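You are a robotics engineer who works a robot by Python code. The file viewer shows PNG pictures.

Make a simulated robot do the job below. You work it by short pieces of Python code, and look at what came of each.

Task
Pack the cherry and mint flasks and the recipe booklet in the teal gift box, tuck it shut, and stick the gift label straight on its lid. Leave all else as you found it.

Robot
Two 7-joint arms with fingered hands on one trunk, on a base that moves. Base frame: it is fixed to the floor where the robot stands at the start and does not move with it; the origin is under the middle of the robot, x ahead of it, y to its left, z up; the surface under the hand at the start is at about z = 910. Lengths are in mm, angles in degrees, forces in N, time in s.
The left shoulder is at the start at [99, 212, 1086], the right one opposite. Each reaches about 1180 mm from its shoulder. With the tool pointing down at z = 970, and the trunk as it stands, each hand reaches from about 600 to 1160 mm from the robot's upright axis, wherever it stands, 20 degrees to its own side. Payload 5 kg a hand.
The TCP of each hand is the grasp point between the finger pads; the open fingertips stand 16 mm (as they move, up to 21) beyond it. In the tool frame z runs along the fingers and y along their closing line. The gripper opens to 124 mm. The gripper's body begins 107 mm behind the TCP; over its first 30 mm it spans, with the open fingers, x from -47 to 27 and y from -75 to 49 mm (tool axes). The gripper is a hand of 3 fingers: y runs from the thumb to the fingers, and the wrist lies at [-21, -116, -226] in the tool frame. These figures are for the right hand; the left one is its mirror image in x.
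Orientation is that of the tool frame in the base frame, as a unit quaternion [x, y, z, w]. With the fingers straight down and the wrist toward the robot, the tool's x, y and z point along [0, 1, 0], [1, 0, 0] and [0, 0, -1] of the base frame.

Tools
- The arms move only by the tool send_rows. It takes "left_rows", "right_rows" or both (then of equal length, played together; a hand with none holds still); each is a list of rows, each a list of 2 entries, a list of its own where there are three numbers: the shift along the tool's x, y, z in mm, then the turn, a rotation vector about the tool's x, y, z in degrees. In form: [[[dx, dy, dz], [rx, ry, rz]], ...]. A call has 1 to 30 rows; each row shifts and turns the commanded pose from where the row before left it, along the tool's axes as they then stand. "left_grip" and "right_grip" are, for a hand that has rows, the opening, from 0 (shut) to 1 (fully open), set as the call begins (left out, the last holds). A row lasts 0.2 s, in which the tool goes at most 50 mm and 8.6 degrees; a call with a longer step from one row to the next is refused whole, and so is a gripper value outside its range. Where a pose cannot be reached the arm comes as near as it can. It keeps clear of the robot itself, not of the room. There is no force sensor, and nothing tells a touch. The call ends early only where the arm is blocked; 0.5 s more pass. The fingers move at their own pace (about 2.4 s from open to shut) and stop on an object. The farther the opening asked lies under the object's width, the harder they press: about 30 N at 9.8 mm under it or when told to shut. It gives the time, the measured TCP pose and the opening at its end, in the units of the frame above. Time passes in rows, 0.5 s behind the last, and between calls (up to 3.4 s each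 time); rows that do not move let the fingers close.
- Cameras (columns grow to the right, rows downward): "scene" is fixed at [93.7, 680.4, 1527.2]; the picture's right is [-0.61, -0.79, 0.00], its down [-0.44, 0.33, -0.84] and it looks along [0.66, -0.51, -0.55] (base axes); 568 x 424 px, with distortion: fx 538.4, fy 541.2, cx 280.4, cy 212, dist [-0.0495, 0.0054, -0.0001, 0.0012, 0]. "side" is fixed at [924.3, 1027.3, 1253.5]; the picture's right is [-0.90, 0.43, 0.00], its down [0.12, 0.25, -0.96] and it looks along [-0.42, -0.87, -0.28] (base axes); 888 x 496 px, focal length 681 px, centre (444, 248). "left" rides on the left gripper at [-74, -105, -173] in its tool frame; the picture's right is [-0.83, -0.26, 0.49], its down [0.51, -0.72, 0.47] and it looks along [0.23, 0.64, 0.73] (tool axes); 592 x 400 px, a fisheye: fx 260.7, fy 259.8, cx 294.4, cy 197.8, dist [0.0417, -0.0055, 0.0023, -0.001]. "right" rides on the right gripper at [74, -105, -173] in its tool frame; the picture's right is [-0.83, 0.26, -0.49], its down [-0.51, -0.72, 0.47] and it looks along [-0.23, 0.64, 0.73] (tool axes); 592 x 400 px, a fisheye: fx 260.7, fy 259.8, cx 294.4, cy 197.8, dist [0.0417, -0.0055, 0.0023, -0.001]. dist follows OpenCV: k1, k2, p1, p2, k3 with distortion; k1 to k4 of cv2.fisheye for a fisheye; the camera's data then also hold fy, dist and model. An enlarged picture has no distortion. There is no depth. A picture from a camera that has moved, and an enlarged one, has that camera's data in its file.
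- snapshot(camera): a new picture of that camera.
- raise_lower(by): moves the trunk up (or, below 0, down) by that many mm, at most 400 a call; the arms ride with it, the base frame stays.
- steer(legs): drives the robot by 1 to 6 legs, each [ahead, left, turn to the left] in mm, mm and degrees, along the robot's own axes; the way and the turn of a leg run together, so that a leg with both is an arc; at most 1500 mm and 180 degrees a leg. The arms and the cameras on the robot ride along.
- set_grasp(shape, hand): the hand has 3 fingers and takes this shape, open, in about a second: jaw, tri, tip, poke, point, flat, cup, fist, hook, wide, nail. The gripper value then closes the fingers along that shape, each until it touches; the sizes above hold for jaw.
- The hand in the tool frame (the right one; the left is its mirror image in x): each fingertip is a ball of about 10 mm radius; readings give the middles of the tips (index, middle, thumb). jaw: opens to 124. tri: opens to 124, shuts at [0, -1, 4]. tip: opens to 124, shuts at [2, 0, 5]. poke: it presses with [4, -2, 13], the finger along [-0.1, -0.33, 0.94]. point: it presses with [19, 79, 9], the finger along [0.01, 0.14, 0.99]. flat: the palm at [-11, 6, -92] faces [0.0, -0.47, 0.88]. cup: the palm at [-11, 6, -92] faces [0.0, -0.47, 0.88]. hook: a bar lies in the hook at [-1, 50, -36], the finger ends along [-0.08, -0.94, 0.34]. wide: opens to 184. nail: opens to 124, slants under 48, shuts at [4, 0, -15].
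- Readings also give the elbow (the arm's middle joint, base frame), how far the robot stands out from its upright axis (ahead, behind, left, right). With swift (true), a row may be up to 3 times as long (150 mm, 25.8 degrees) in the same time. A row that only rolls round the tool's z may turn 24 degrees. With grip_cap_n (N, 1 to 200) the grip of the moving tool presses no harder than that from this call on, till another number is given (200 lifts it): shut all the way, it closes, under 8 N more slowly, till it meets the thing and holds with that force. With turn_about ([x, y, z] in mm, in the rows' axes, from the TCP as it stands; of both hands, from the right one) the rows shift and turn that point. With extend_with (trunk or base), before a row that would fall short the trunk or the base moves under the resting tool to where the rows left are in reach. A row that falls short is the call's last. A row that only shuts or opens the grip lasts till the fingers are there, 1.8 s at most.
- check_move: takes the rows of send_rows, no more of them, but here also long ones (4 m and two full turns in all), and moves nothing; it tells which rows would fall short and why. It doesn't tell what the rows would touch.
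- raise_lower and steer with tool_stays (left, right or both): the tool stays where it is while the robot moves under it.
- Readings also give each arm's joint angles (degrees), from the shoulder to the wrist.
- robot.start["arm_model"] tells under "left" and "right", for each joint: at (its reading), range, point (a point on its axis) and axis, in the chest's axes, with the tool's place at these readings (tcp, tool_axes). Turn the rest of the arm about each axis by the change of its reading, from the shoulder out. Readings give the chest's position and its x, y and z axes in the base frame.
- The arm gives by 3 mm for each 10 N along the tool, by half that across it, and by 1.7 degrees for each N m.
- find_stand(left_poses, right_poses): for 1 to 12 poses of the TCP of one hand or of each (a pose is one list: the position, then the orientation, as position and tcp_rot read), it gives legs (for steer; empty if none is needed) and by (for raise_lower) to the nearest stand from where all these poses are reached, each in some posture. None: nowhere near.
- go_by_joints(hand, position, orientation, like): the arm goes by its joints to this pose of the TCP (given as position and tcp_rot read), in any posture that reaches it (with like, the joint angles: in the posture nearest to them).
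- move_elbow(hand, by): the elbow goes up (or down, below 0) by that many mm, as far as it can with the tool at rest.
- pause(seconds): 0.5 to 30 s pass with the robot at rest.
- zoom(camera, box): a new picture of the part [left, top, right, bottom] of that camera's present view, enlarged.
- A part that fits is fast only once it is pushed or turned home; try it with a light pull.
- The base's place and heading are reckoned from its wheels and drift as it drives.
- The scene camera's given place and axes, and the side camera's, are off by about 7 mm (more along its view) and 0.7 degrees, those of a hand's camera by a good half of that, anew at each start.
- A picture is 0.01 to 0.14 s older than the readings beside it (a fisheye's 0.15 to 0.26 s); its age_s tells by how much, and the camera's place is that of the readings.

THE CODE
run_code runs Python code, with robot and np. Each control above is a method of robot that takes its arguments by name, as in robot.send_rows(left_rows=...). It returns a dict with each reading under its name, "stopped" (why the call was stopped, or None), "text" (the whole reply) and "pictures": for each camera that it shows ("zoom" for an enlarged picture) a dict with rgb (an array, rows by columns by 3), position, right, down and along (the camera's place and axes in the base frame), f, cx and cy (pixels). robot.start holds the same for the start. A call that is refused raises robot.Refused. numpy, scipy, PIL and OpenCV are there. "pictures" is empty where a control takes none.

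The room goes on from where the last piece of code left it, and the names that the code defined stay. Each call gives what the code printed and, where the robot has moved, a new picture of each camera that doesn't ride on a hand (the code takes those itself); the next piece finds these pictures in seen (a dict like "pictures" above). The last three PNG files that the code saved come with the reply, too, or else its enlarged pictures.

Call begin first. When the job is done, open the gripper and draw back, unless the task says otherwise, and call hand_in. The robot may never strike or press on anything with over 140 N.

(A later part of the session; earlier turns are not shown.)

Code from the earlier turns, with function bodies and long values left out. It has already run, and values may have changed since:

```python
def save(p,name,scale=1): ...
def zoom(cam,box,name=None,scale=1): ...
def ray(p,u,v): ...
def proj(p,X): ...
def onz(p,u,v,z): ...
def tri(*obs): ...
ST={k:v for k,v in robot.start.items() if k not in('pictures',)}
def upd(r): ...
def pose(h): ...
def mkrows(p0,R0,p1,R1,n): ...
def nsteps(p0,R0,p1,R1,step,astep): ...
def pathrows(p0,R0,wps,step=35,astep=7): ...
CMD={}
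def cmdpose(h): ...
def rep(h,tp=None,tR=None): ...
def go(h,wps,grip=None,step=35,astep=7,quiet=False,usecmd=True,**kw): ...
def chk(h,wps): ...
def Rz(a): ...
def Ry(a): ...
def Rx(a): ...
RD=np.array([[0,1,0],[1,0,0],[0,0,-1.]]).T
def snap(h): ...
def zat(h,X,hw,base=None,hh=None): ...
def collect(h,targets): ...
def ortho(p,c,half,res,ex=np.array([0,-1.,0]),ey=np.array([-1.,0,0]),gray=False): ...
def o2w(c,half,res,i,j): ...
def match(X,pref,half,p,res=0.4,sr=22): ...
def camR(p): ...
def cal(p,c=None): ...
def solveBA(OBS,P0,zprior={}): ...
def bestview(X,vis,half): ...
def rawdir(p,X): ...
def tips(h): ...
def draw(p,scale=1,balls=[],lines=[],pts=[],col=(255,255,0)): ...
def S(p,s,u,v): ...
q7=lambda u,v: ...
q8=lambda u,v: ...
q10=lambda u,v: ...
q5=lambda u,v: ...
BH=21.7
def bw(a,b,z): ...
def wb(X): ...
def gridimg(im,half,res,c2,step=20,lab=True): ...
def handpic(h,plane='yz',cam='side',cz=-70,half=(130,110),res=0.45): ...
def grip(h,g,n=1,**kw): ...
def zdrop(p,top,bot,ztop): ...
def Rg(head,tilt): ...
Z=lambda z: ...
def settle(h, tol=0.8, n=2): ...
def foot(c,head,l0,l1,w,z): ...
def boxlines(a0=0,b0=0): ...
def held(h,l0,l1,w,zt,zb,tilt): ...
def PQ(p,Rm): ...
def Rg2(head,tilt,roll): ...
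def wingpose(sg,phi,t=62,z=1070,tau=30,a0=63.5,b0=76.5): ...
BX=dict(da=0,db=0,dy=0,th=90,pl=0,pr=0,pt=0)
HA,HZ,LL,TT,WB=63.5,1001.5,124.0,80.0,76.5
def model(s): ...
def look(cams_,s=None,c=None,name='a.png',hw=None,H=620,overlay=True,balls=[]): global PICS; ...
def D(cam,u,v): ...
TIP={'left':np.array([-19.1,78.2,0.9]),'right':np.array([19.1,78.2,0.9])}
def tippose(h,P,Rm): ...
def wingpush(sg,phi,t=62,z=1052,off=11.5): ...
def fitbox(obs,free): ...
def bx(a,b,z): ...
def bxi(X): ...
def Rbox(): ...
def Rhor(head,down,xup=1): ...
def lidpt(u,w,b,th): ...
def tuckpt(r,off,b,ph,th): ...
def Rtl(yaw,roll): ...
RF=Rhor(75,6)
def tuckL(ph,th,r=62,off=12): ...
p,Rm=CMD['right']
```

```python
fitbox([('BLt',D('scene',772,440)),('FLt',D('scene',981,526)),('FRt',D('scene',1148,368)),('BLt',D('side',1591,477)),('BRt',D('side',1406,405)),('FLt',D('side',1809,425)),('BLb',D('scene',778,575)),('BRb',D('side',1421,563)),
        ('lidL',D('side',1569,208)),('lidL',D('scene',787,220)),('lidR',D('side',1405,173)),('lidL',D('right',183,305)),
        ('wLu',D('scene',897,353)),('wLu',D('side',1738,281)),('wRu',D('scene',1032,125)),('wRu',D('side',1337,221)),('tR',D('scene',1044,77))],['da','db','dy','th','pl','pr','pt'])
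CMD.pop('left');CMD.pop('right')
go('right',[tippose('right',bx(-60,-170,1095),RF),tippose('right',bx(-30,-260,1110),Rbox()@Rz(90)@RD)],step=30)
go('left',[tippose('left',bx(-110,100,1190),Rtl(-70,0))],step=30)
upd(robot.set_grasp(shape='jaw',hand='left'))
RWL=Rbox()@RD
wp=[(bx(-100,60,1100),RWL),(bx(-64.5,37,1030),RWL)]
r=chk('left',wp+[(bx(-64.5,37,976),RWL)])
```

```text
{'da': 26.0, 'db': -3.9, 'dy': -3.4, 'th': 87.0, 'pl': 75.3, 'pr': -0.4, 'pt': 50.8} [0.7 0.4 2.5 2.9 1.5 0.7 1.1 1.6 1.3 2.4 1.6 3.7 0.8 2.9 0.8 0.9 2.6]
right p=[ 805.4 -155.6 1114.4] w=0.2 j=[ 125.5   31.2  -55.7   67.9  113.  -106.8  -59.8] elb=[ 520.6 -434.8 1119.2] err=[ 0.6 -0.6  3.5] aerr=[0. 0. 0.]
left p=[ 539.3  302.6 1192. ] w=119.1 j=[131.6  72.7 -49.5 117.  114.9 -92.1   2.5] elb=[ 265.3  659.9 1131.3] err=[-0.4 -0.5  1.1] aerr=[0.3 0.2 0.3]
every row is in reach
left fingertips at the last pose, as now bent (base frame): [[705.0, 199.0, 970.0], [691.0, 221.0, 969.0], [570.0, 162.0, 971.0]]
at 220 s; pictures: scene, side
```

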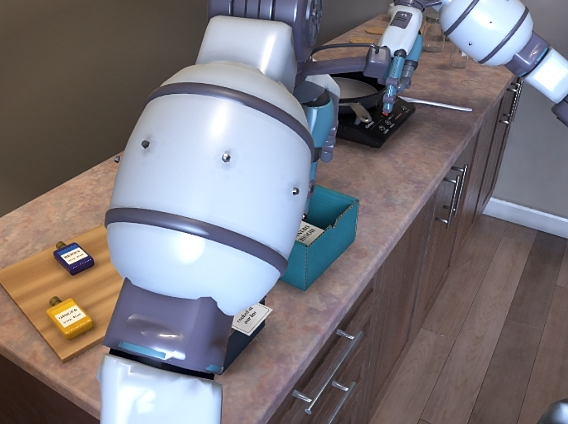

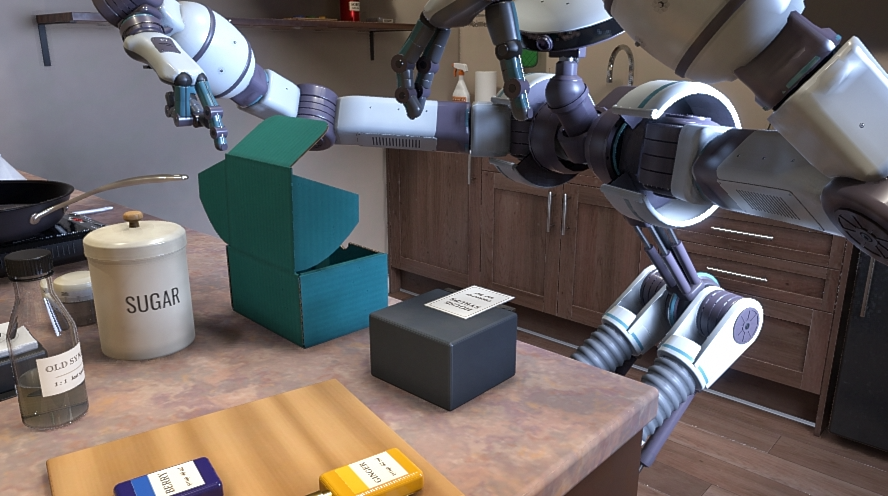

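```python
grip('left',0.27,n=5)
go('left',wp,step=25)
upd(robot.pause(seconds=0.5));rep('left',*CMD['left'])
CMD.pop('left')
go('left',[(bx(-64.5,37,983),RWL)],step=12)
grip('left',0.0,n=6,grip_cap_n=22)
RL1=Rz(BH+2)@RD
go('left',[(bw(-62,37,982.5),RL1)],step=4,astep=2)
go('left',[(bw(-62,37,976.5),RL1)],step=2)
upd(robot.pause(seconds=0.5));rep('left',*CMD['left']);print(ST['left_fingertips'])
BX.update(da=2,db=0,dy=0)
look(['right','left','side'],c=bx(10,0,1050))
```

```text
left w 34.3 [[-7.9, 26.5, 4.9], [16.1, 26.1, 4.2], [0.0, -26.8, 2.8]] None
left p=[ 633.   185.5 1028.2] w=34.1 j=[ 139.4   55.   -80.   130.2   72.  -102.5   88.3] elb=[ 394.1  584.4 1159.3] err=[-3.1  1.1 -1.8] aerr=[0.2 0.4 0.3]
left p=[ 632.7  185.4 1028.5] w=34.1 j=[ 139.4   55.   -80.   130.2   71.9 -102.4   88.4] elb=[ 392.   583.8 1161.1] err=[-3.4  1.  -1.5] aerr=[0.  0.3 0.3]
left p=[637.7 183.5 984.1] w=34.1 j=[ 135.2   55.6  -81.7  132.    66.5 -100.1   89.6] elb=[ 394.3  588.7 1135.7] err=[ 1.6 -0.9  1.1] aerr=[ 0.2 -0.3 -0.3]
left w 0.9 [[-8.3, 5.6, 3.4], [14.6, 6.1, 5.1], [-1.0, -11.9, 2.8]] None
left p=[615.7 175.9 982.5] w=0.9 j=[ 137.1   53.8  -82.6  134.5   68.6 -104.8   98.2] elb=[ 406.4  578.1 1146.8] err=[3.6 0.9 0. ] aerr=[ 0.2 -0.4 -0.2]
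left p=[614.9 176.1 982.1] w=1.0 j=[ 136.9   53.9  -82.6  134.5   68.3 -104.8   98.3] elb=[ 402.8  577.8 1143.2] err=[2.8 1.1 5.6] aerr=[ 0.2 -0.5 -0.2]
left p=[614.8 176.1 982.1] w=1.0 j=[ 136.9   53.9  -82.6  134.5   68.3 -104.8   98.2] elb=[ 402.8  577.8 1143.2] err=[2.7 1.1 5.6] aerr=[ 0.1 -0.5 -0.2]
[[-6.9, 6.0, 3.6], [14.6, 6.4, 4.3], [-0.1, -10.7, 2.9]]
at 234 s; pictures: scene, side, a.png
```

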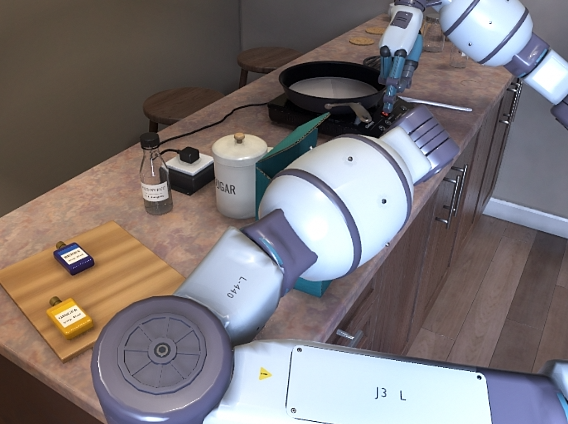

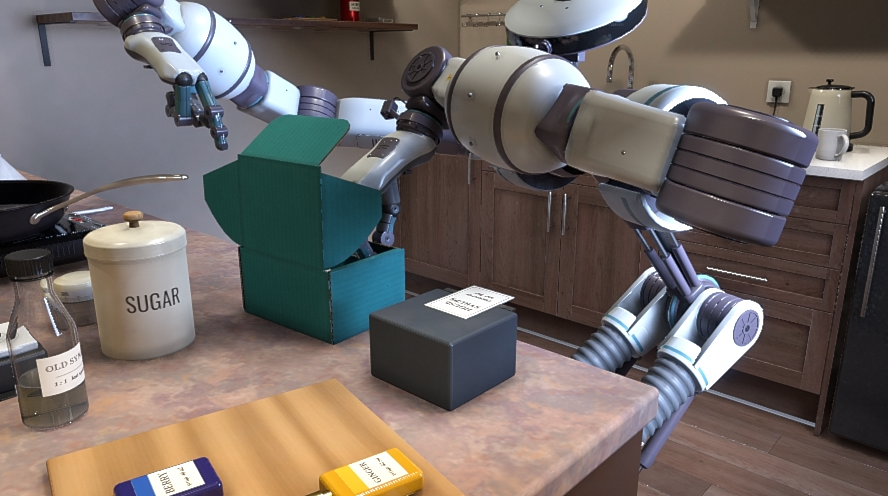

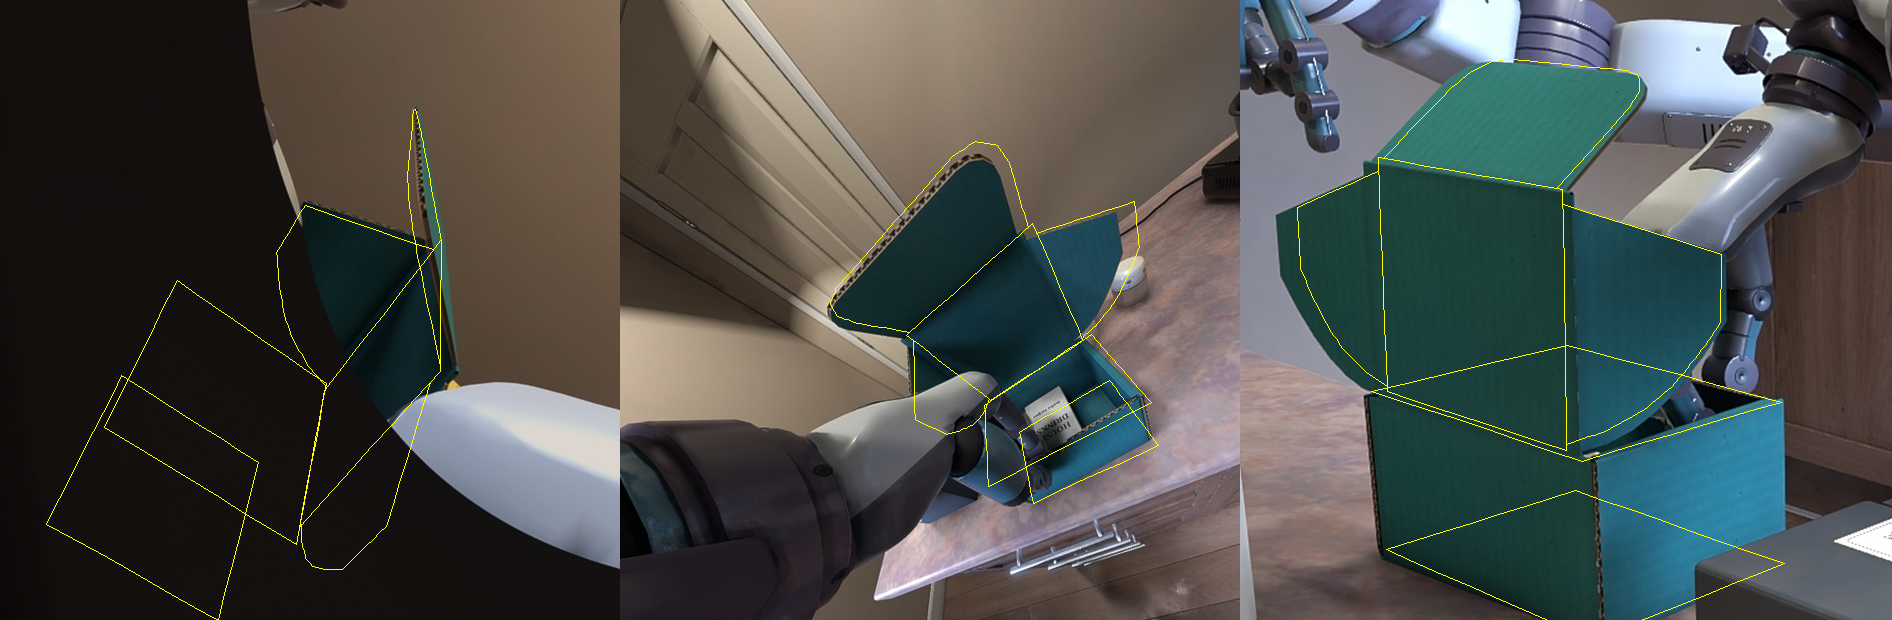

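```python
fitbox([('BLt',D('side',1598,460)),('BRt',D('side',1364,395)),('FLt',D('side',1784,402)),('BRb',D('side',1381,557)),
        ('lidL',D('side',1573,193)),('lidR',D('side',1365,161)),('wLu',D('side',1726,254)),('wRu',D('side',1277,214)),('wRu',D('left',1116,212)),('wRd',D('left',1123,260)),('FRt',D('left',1146,399)),('FRb',D('left',1152,439)),('lidR',D('left',1027,231))],['da','db','dy','th','pl'])
def wingpush(sg,phi,t=62,z=1052,off=11.5,roll=0):
    c,s_=np.cos(np.radians(phi)),np.sin(np.radians(phi))
    P=bx(HA-2-t*s_+off*c,sg*(WB+t*c+off*s_),z)
    yaw=sg*(-105+0.38*max(phi,0))
    return tippose('left' if sg>0 else 'right',P,Rtl(yaw,roll))
CMD.pop('right')
wp=[wingpush(-1,0,t=150,z=1085,off=35,roll=10),wingpush(-1,0,off=28,roll=10)]
r=chk('right',wp+[wingpush(-1,ph,roll=10) for ph in range(0,136,15)])
print(wp[1][0],wp[1][0]+wp[1][1]@np.array([-21,-116,-226]))
```

```text
{'da': 5.3, 'db': 4.5, 'dy': 3.4, 'th': 88.2, 'pl': 75.1, 'pr': -0.4, 'pt': 50.8} [1.7 1.6 0.6 0.2 1.1 1.9 1.5 2.3 2.3 7.8 2.9 1.7 4.6]
right hand would fall short: row 1, 2 (row 1: joint 6 at its end (1 is at the shoulder); short by 53.0 mm and 7.0 degrees; another posture of the arm reaches the last pose; with extend_with the robot looks for a place from which the rows are in reach)
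right fingertips at the last pose, as now bent (base frame): [[713.0, 136.0, 1051.0], [726.0, 35.0, 1105.0], [700.0, 92.0, 1077.0]]
[ 890.8   35.5 1039.3] [1005.7  -68.4 1241.7]
at 234 s; pictures: scene, side
```

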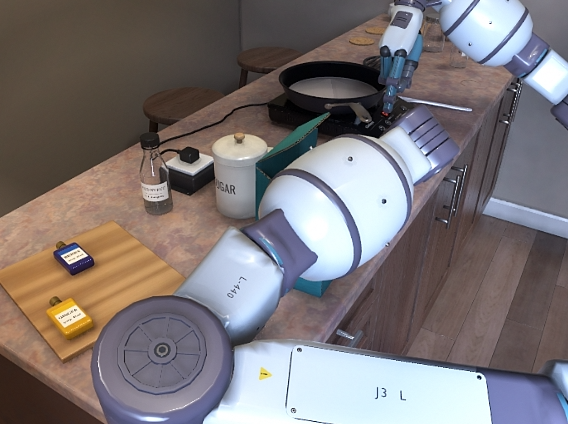

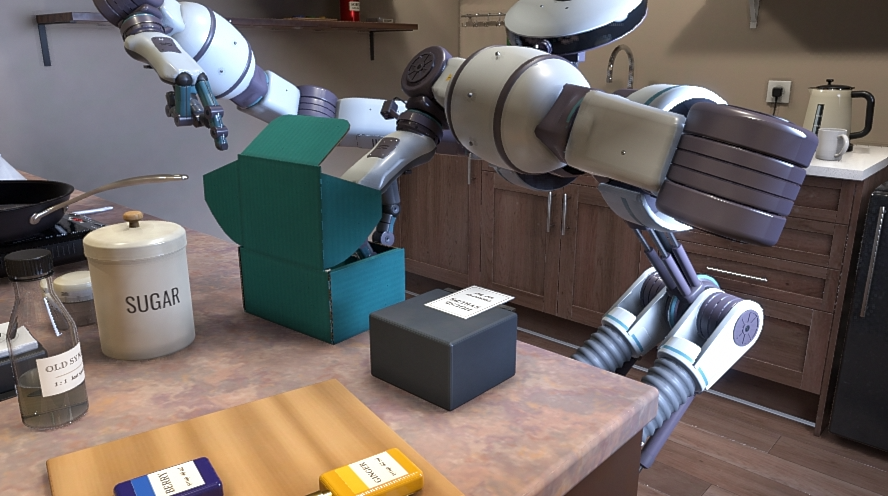

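```python
def wingpushR(phi,t=64,z=1052,off=11.5,roll=12):
    c,s_=np.cos(np.radians(phi)),np.sin(np.radians(phi))
    P=bx(HA-2-t*s_+off*c,-(WB+t*c+off*s_),z)
    return tippose('right',P,Rtl(78-0.13*phi,roll))
wp=[wingpushR(0,t=140,z=1080,off=30),wingpushR(0,off=26)]
r=chk('right',wp+[wingpushR(ph) for ph in range(0,136,15)])
if 'every row' in r['text']:
    go('right',wp,step=25)
    upd(robot.pause(seconds=0.5));print(bxi(tips('right')))
    CMD.pop('right')
    go('right',[wingpushR(ph) for ph in range(0,61,10)],step=6)
    BX['pr']=60
    look(['left','side'],c=bx(10,0,1050),balls=[(tips('right')[0],10)]);rep('left',*CMD['left'])
```

```text
every row is in reach
right fingertips at the last pose, as now bent (base frame): [[711.0, 137.0, 1051.0], [736.0, 36.0, 1102.0], [703.0, 91.0, 1075.0]]
right p=[ 862.4   12.  1034.7] w=0.2 j=[120.3  18.2 -54.5  58.6 111.2 -92.5 -58.6] elb=[ 560.5 -335.9 1060.5] err=[ 0.9  2.8 -1.9] aerr=[0.  0.  0.1]
[[  88.8 -139.6 1051.4]
 [ 101.5 -242.5 1102. ]
 [  75.1 -183.8 1075.2]]
right p=[ 773.8   -8.2 1037.2] w=0.2 j=[115.   30.6 -53.4  85.2 110.  -82.8 -40.2] elb=[ 518.7 -430.9 1028.1] err=[ 0.1 -1.   0.6] aerr=[-0.2 -0.1 -0.1]
left p=[614.4 175.9 982. ] w=0.4 j=[ 136.5   53.9  -82.8  134.6   68.  -104.6   98.4] elb=[ 402.8  574.6 1147.4] err=[2.3 0.9 5.5] aerr=[ 0.1 -0.5 -0.2]
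at 242 s; pictures: scene, side, a.png
```

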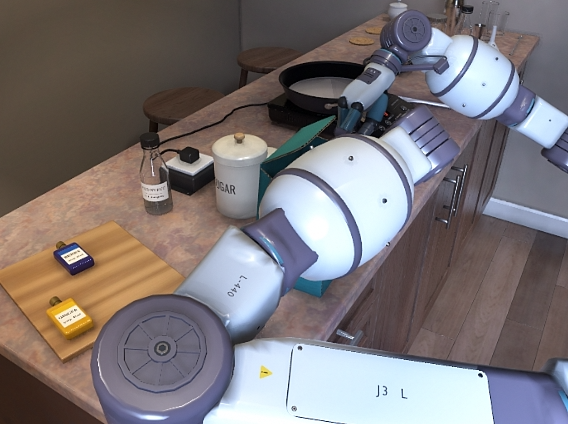

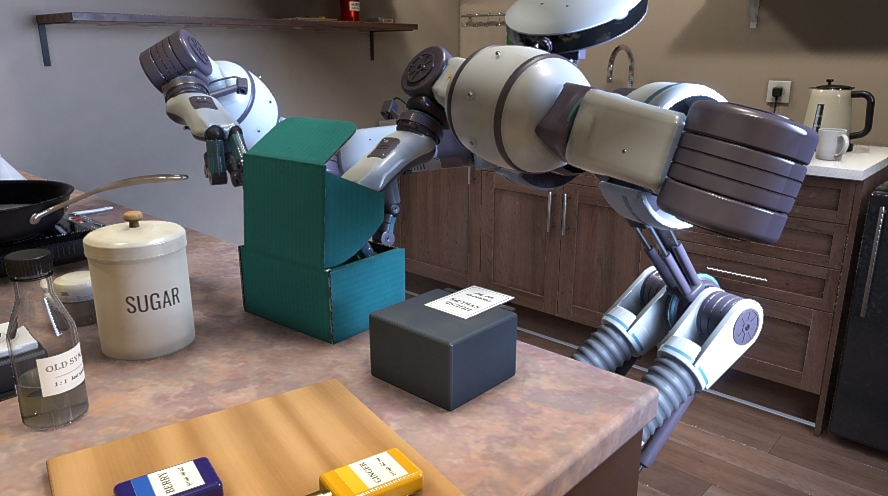

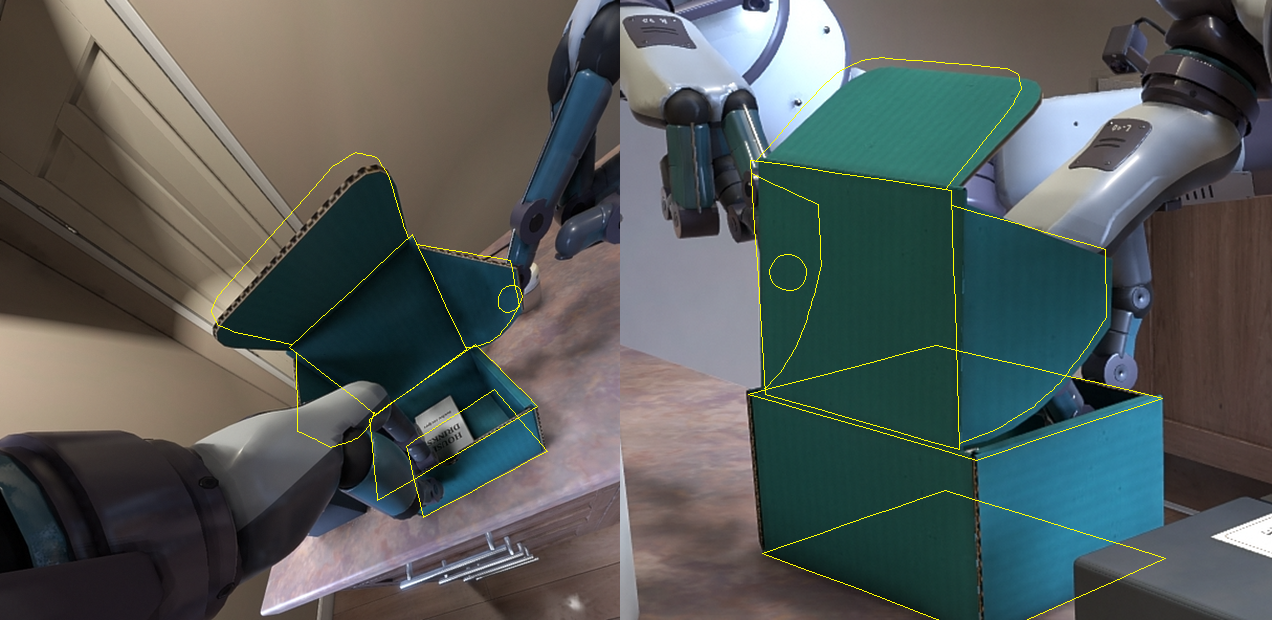

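```python
go('right',[wingpushR(ph) for ph in (70,80,90,100,110,118,125)],step=7)
BX['pr']=125
look(['left','side'],c=bx(10,0,1050),balls=[(tips('right')[0],10)])
go('right',[wingpushR(ph) for ph in (110,95,80,65,50)],step=15)
BX['pr']=82
look(['left','right','side'],c=bx(10,0,1050),balls=[(tips('right')[0],10)],name='b.png')
```

```text
right p=[ 725.3   46.3 1036.8] w=0.2 j=[114.8  31.5 -55.6  97.2 103.  -74.  -23.5] elb=[ 518.  -436.8 1023.9] err=[ 0.7 -2.2  0.2] aerr=[ 0.2 -0.1  0. ]
right p=[ 784.8  -11.1 1036.1] w=118.9 j=[115.1  29.6 -53.   82.2 110.8 -84.2 -43. ] elb=[ 523.1 -424.3 1021.9] err=[-1.3 -0.7 -0.5] aerr=[ 0.5  0.1 -0.3]
at 248 s; pictures: scene, side, a.png, b.png
```

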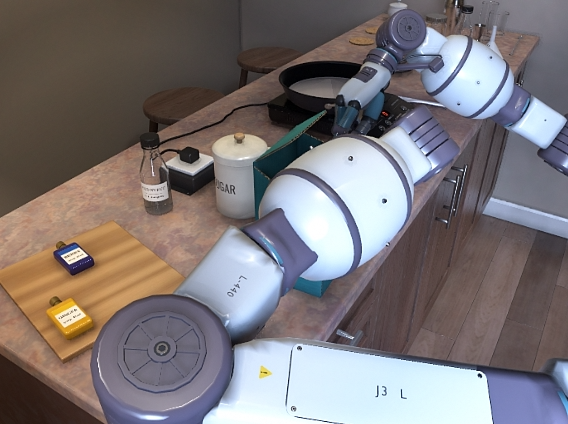

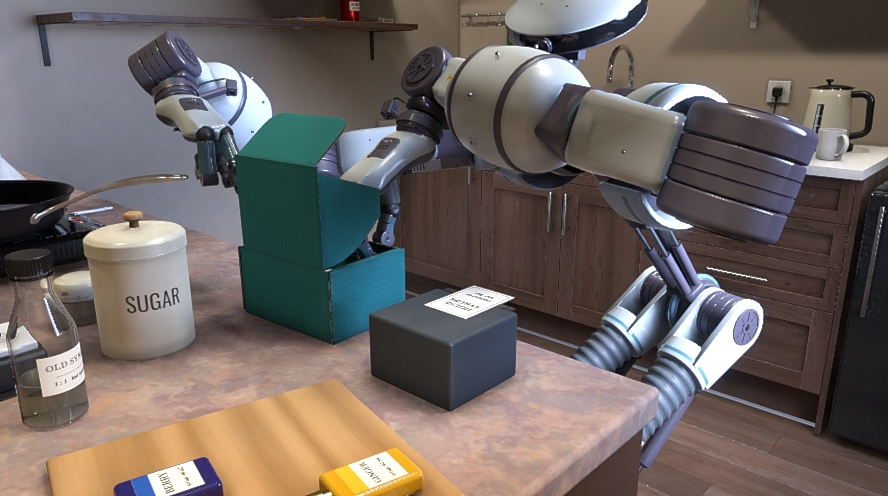

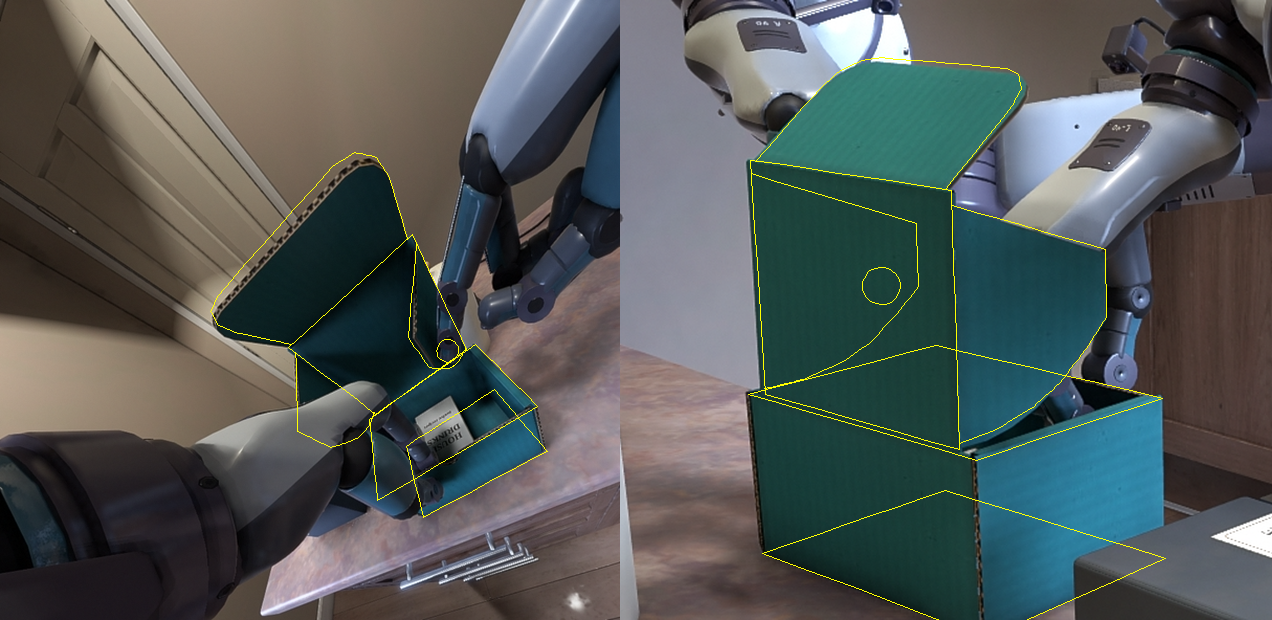

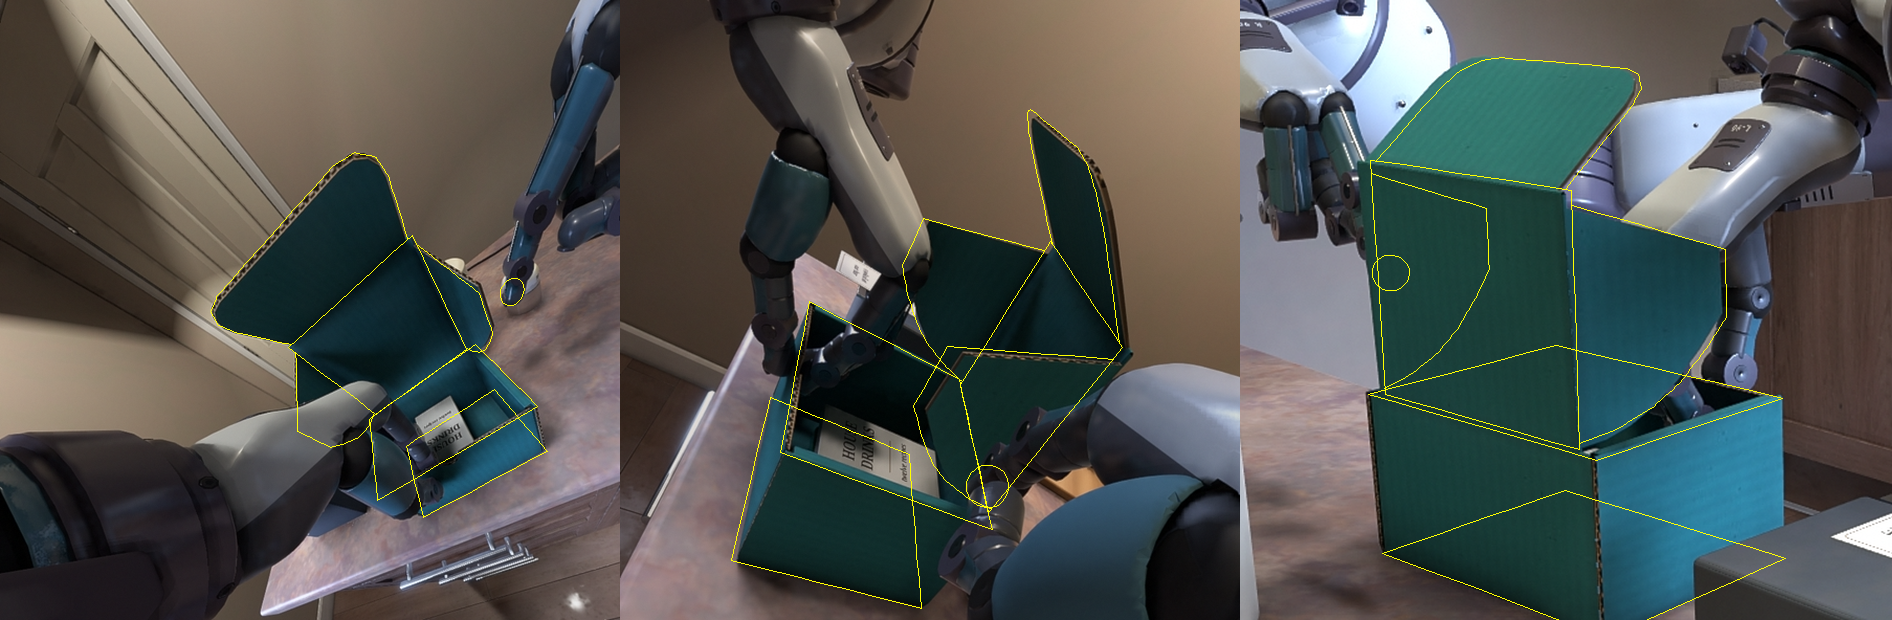

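```python
RL2=Rz(BH-1.4)@RD
go('left',[(bw(-62,37,981.5),RL1)],step=3)
go('left',[(bw(-61,36,981.5),RL2)],step=3,astep=1.5)
grip('left',0.25,n=4)
CMD.pop('left')
go('left',[(bw(-63,36,1035),RL2),(bw(-130,70,1100),Rz(BH-15)@RD)],step=20)
upd(robot.pause(seconds=0.5))
BX.update(da=3,db=0,dy=0,th=90,pr=87)
look(['left','right','side'],c=bx(10,0,1050),name='b.png')
```

```text
left p=[614.5 175.7 982.3] w=0.3 j=[ 136.6   53.8  -82.7  134.6   68.3 -104.8   98.3] elb=[ 406.2  576.8 1146.6] err=[2.4 0.7 0.8] aerr=[ 0.2 -0.4 -0.2]
left p=[615.3 174.9 982.6] w=0.2 j=[ 136.3   54.6  -82.4  135.    67.8 -103.    95.5] elb=[ 400.3  583.1 1144.9] err=[1.9 0.5 1.1] aerr=[ 0.2 -0.5  0.5]
left w 30.7 [[-9.6, 25.0, 5.4], [15.1, 25.8, 6.2], [0.2, -26.9, 4.0]] None
left p=[ 538.1  180.9 1100.5] w=30.6 j=[ 144.7   59.2  -69.8  137.9   85.7 -103.3   82. ] elb=[ 351.9  605.9 1183.2] err=[1.4 0.4 0.5] aerr=[-0.3 -0.3 -0.1]
at 254 s; pictures: scene, side, b.png
```

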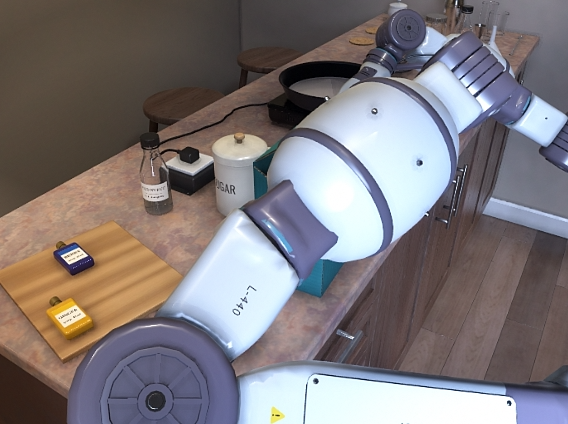

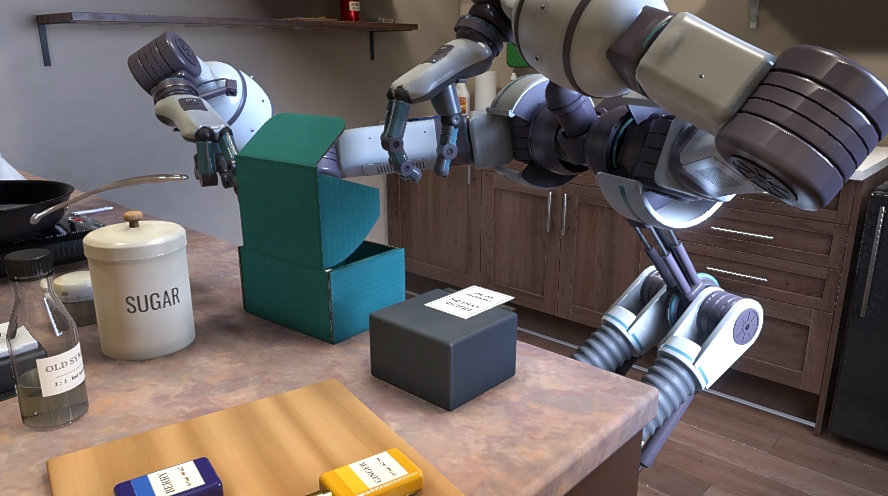

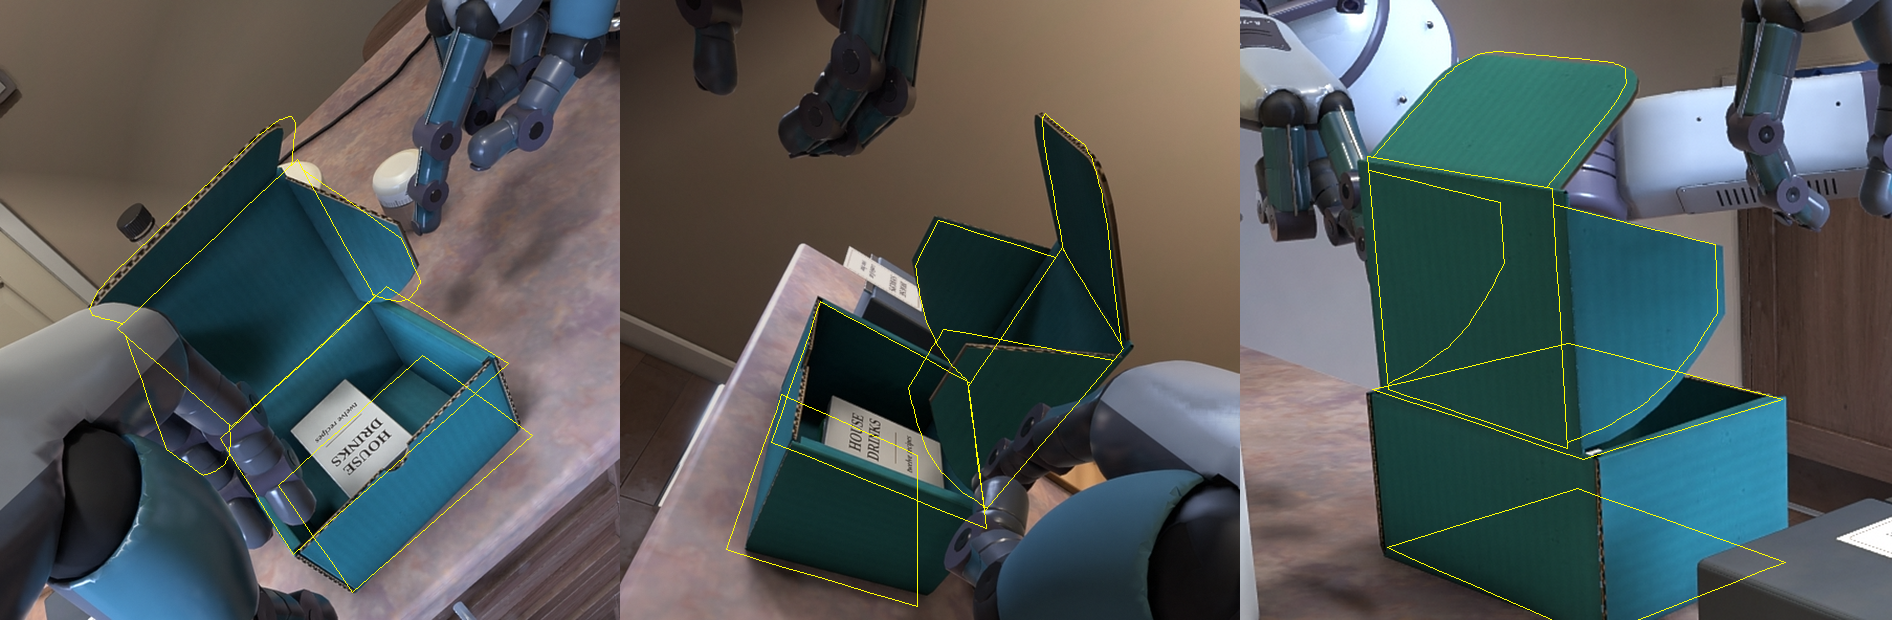

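```python
fitbox([('BLt',D('side',1600,458)),('BRt',D('side',1367,394)),('FLt',D('side',1785,401)),('BRb',D('side',1383,556)),
        ('lidL',D('side',1564,193)),('lidR',D('side',1358,159)),('wLu',D('side',1722,246)),('wLu',D('right',935,217)),
        ('FRt',D('left',496,359)),('FRb',D('left',519,423)),('FLb',D('left',352,592)),('FLt',D('left',294,554)),('BRt',D('left',384,298)),('lidR',D('left',284,167)),('wRu',D('left',400,235)),
        ('FRt',D('right',789,447)),('FRb',D('right',746,548)),('FLt',D('right',818,297)),('wRu',D('right',964,345)),('wRd',D('right',930,401)),('lidR',D('right',1133,347))],['da','db','dy','th','pl','pr'])
RCg=Rtl(-52,28)
def cornerL(th,u,bth=83,o=60,off=11.0):
    # index ball on the lid's back, thumb ball at b=bth
    I=np.array([-8.5,o/2+10,4.5]);T=np.array([0,-o/2-10,3.8])
    d=bxi(bx(0,0,0)+RCg@(I-T))
    P=lidpt(u,-off,bth+d[1],th)
    return P-RCg@I,RCg
for th,u in[(90,108),(80,104),(70,100),(60,95),(50,90)]:
    p,Rm=cornerL(th,u);T=bxi(p+Rm@np.array([0,-40,3.8]));t=np.radians(th);da,dz=T[0]-HA,T[2]-HZ
    print(th,T,'u,w',-da*np.cos(t)+dz*np.sin(t),-da*np.sin(t)-dz*np.cos(t),bxi(p+Rm@np.array([-8.5,40,4.5])))
p0,_=cornerL(90,108)
pre=p0+Rbox()@np.array([12,25,0])
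wpL=[(bx(-120,190,1130),Rtl(-35,10)),(pre+Rbox()@np.array([10,90,10]),RCg),(pre,RCg)]
r=chk('left',wpL+[cornerL(th,u) for th,u in[(90,108),(70,100),(50,90),(30,90),(10,90)]])
```

```text
{'da': 6.6, 'db': 4.3, 'dy': 3.1, 'th': 90.0, 'pl': 75.1, 'pr': 81.6, 'pt': 50.8} [ 2.6  0.4  1.   0.9  1.3  2.2  0.6  0.4  1.   5.3  1.5  1.2 11.8  1.7  4.4  0.3  4.1  1.8  1.7  2.6  1.6]
90 [  37.5   83.  1072.6] u,w 71.06033829212993 25.991978895201843 [  74.5   21.8 1109.5]
80 [  19.3   83.  1068.9] u,w 74.04512447988674 31.844492554463276 [  56.3   21.8 1105.8]
70 [   2.6   83.  1062.3] u,w 77.94007440242378 36.39519798781675 [  39.6   21.8 1099.2]
60 [ -11.5   83.  1052.3] u,w 81.50530400138211 39.50582431343771 [  25.5   21.8 1089.3]
50 [ -22.9   83.  1040.6] u,w 85.48056310961279 41.081856724475216 [  14.1   21.8 1077.5]
every row is in reach
left fingertips at the last pose, as now bent (base frame): [[647.0, 186.0, 1022.0], [658.0, 207.0, 1022.0], [609.0, 215.0, 998.0]]
at 254 s; pictures: scene, side
```

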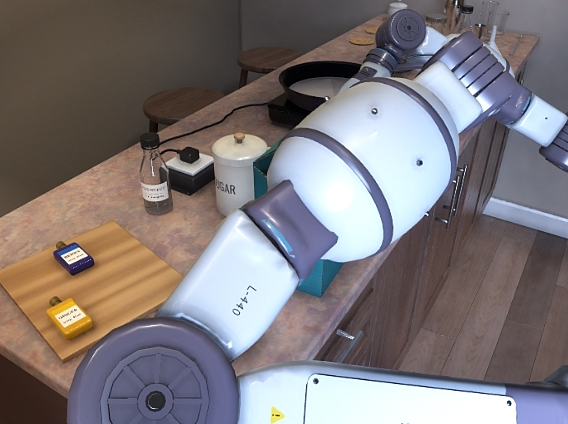

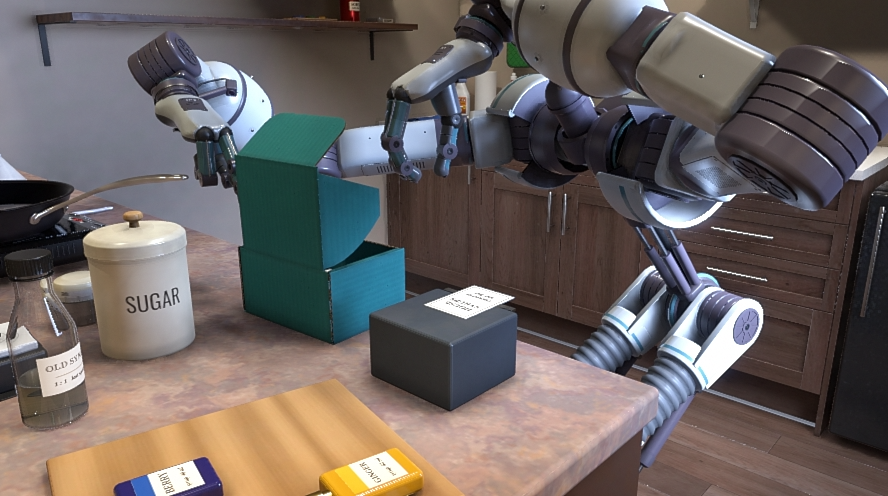

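```python
def go2(wL,wR,step=10,astep=5,**kw):
    pl_,Rl=cmdpose('left');pr_,Rr=cmdpose('right');rl=[];rr=[]
    for (a,A),(b,B) in zip(wL,wR):
        a=np.array(a,float);b=np.array(b,float)
        n=max(nsteps(pl_,Rl,a,A,step,astep),nsteps(pr_,Rr,b,B,step,astep))
        rl+=mkrows(pl_,Rl,a,A,n);rr+=mkrows(pr_,Rr,b,B,n);pl_,Rl,pr_,Rr=a,A,b,B
    for i in range(0,len(rl),30):
        r=upd(robot.send_rows(left_rows=rl[i:i+30],right_rows=rr[i:i+30],**kw))
        if r['stopped']:
            print('STOPPED',r['stopped'],r['text']);CMD.clear();return r
    CMD['left']=(pl_,Rl);CMD['right']=(pr_,Rr);rep('left',pl_,Rl);rep('right',pr_,Rr)
def tolid(X,th):
    T=bxi(X);t=np.radians(th);da,dz=T[0]-HA,T[2]-HZ
    return np.array([-da*np.cos(t)+dz*np.sin(t),-da*np.sin(t)-dz*np.cos(t),T[1]])
RCg=Rtl(-42,22);OO=72
def cornerL(th,u,bth=84,off=11.0):
    I=np.array([-8.5,OO/2+10,4.5]);T=np.array([0,-OO/2-10,3.8])
    d=Rbox().T@(RCg@(I-T))
    return lidpt(u,-off,bth+d[1],th)-RCg@I,RCg
RRw=Rtl(75,15)
def wingR(th,b=-85,u=76,w=52): return tippose('right',lidpt(u,w,b,th),RRw)
seq=[(90,110),(82,105),(74,99),(66,93),(58,87),(52,83)]
for th,u in seq:
    p,Rm=cornerL(th,u);T=p+Rm@np.array([0,-OO/2-10,3.8]);print(th,tolid(T,th),T[2],bxi(wingR(th)[0]+RRw@TIP['right']))
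CMD.clear()
pre=cornerL(90,110,bth=112,off=22)[0]
wpL=[(bx(-120,190,1130),Rtl(-35,10)),(pre+Rbox()@np.array([5,90,10]),RCg),(pre,RCg)]
r=chk('left',wpL+[cornerL(*x) for x in seq]);r2=chk('right',[wingR(90,b=-112)]+[wingR(th) for th,u in seq])
go('left',wpL,grip=OO/124,step=25,grip_cap_n=200)
go('right',[wingR(90,b=-112)],step=15)
upd(robot.pause(seconds=0.5))
print(tolid(tips('left')[0],90),tolid(tips('left')[1],90),tolid(tips('left')[2],90),tolid(tips('right')[0],90))
look(['left','right','side'],c=bx(10,0,1050),balls=[(t,10) for t in tips('left')]+[(tips('right')[0],10)])
```

```text
90 [76.2 46.9 84. ] 1077.685222103933 [  11.5  -85.  1077.5]
82 [79.6 51.  84. ] 1073.1942734323586 [   1.4  -85.  1069.5]
74 [82.5 54.  84. ] 1065.8821409158136 [  -7.4  -85.  1060.2]
66 [85.7 55.6 84. ] 1057.1190527385286 [ -14.9  -85.  1049.8]
58 [89. 56. 84.] 1047.2945183761074 [ -20.9  -85.  1038.4]
52 [92.  55.4 84. ] 1039.8623908818734 [ -24.3  -85.  1029.4]
every row is in reach
left fingertips at the last pose, as now bent (base frame): [[679.0, 203.0, 1065.0], [686.0, 226.0, 1065.0], [635.0, 226.0, 1047.0]]
every row is in reach
right fingertips at the last pose, as now bent (base frame): [[701.0, 81.0, 1032.0], [751.0, -13.0, 1078.0], [705.0, 33.0, 1054.0]]
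left p=[ 706.6  269.5 1097. ] w=70.6 j=[131.9  74.6 -71.8 125.8  70.  -60.7  40.6] elb=[ 253.8  665.9 1117.3] err=[ 1.2 -1.5 -1.4] aerr=[ 0.   0.3 -0.1]
right p=[ 777.3    0.9 1058.7] w=118.9 j=[115.8  28.3 -52.2  81.  113.8 -85.4 -44.8] elb=[ 528.9 -413.6 1034.3] err=[ 0.2 -0.8  0.6] aerr=[-0.2 -0.1  0.1]
[107.5 -22.2  47.1] [107.4 -37.3  64.1] [ 75.1  36.5 111.8] [  76.8   52.8 -113. ]
at 261 s; pictures: scene, side, a.png
```

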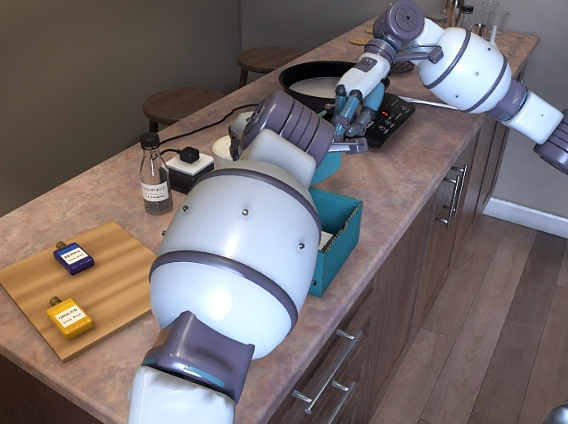

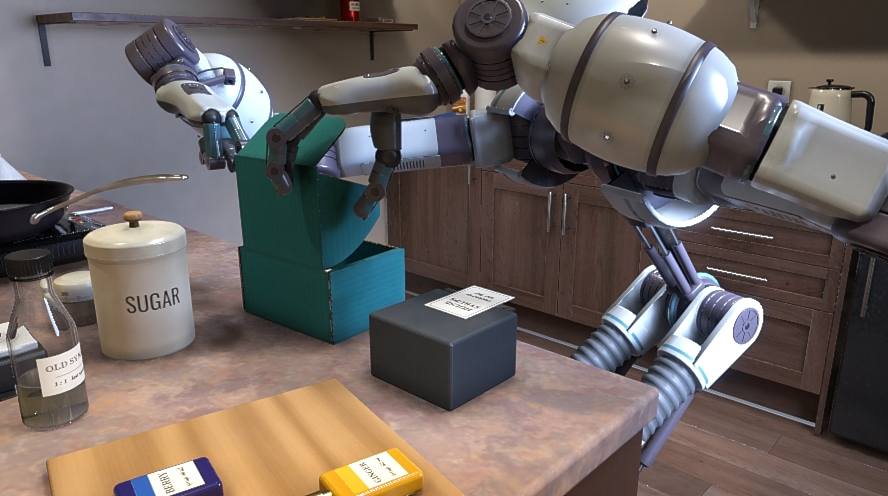

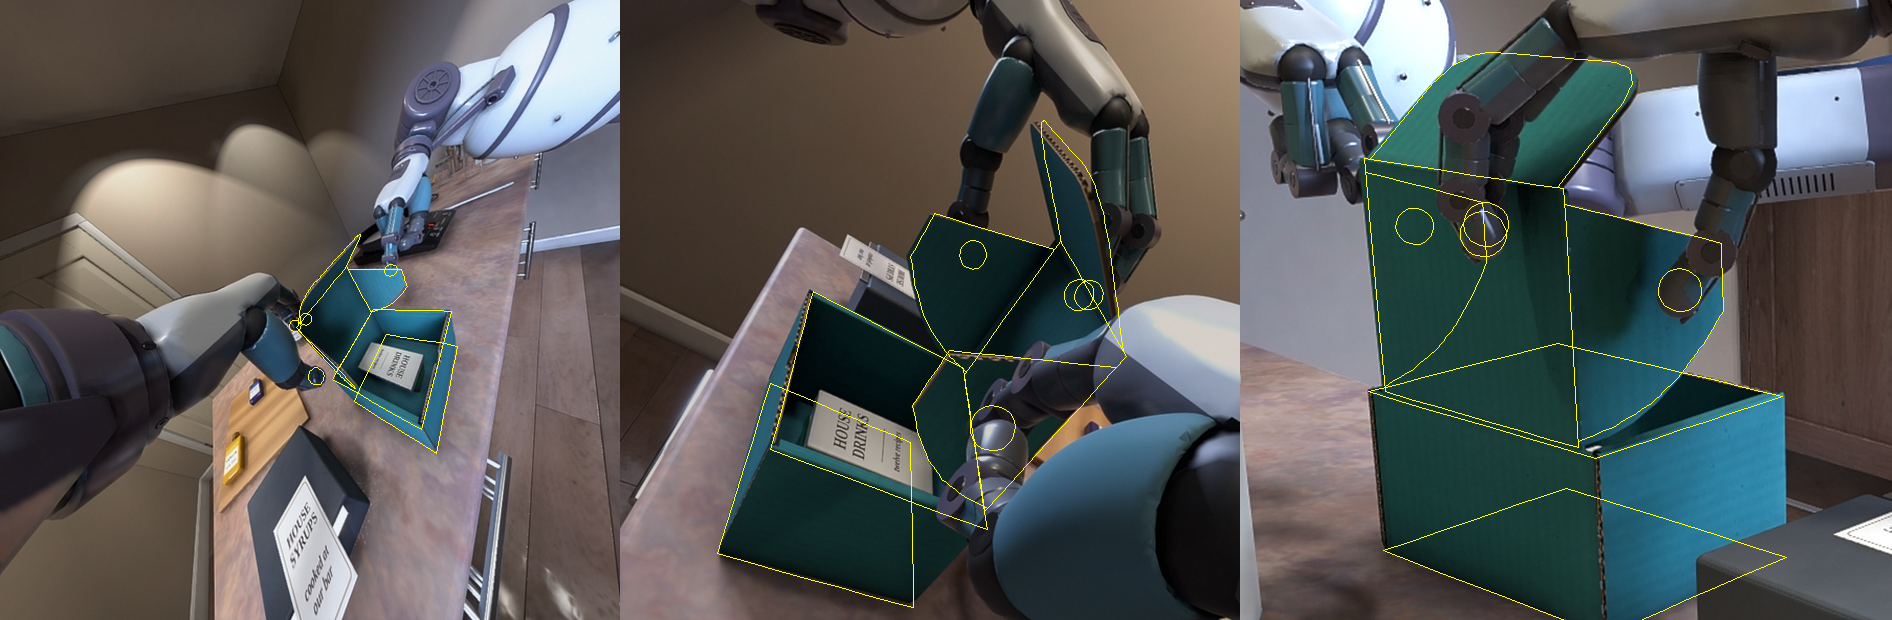

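```python
def wingR(th,b=-85,u=82,w=48): return tippose('right',lidpt(u,w,b,th),RRw)
go2([cornerL(90,110,bth=84,off=19),cornerL(88,109),cornerL(80,104),cornerL(72,98)],[wingR(90),wingR(88),wingR(80),wingR(72)],step=6)
BX.update(th=72,pl=95,pr=95)
print(tolid(tips('left')[0],72),tolid(tips('left')[2],72),tolid(tips('right')[0],72))
look(['left','right','side'],c=bx(10,0,1030),hw=135,balls=[(t,10) for t in tips('left')]+[(tips('right')[0],10)])
```

```text
left p=[ 678.8  227.9 1084.9] w=67.1 j=[130.6  72.6 -70.7 131.4  65.6 -64.   48.2] elb=[ 272.6  658.5 1117.5] err=[-0.4 -0.1 -0.1] aerr=[ 0.1  0.2 -0. ]
right p=[ 748.    16.7 1047.3] w=118.9 j=[113.6  29.1 -51.8  86.9 112.5 -83.1 -41.3] elb=[ 525.9 -420.9 1017.3] err=[-0.5 -1.5  2. ] aerr=[-0.3 -0.  -0.1]
[97.2 -9.4 23.4] [84.6 54.  83.3] [ 84.8  48.1 -88. ]
at 264 s; pictures: scene, side, a.png
```

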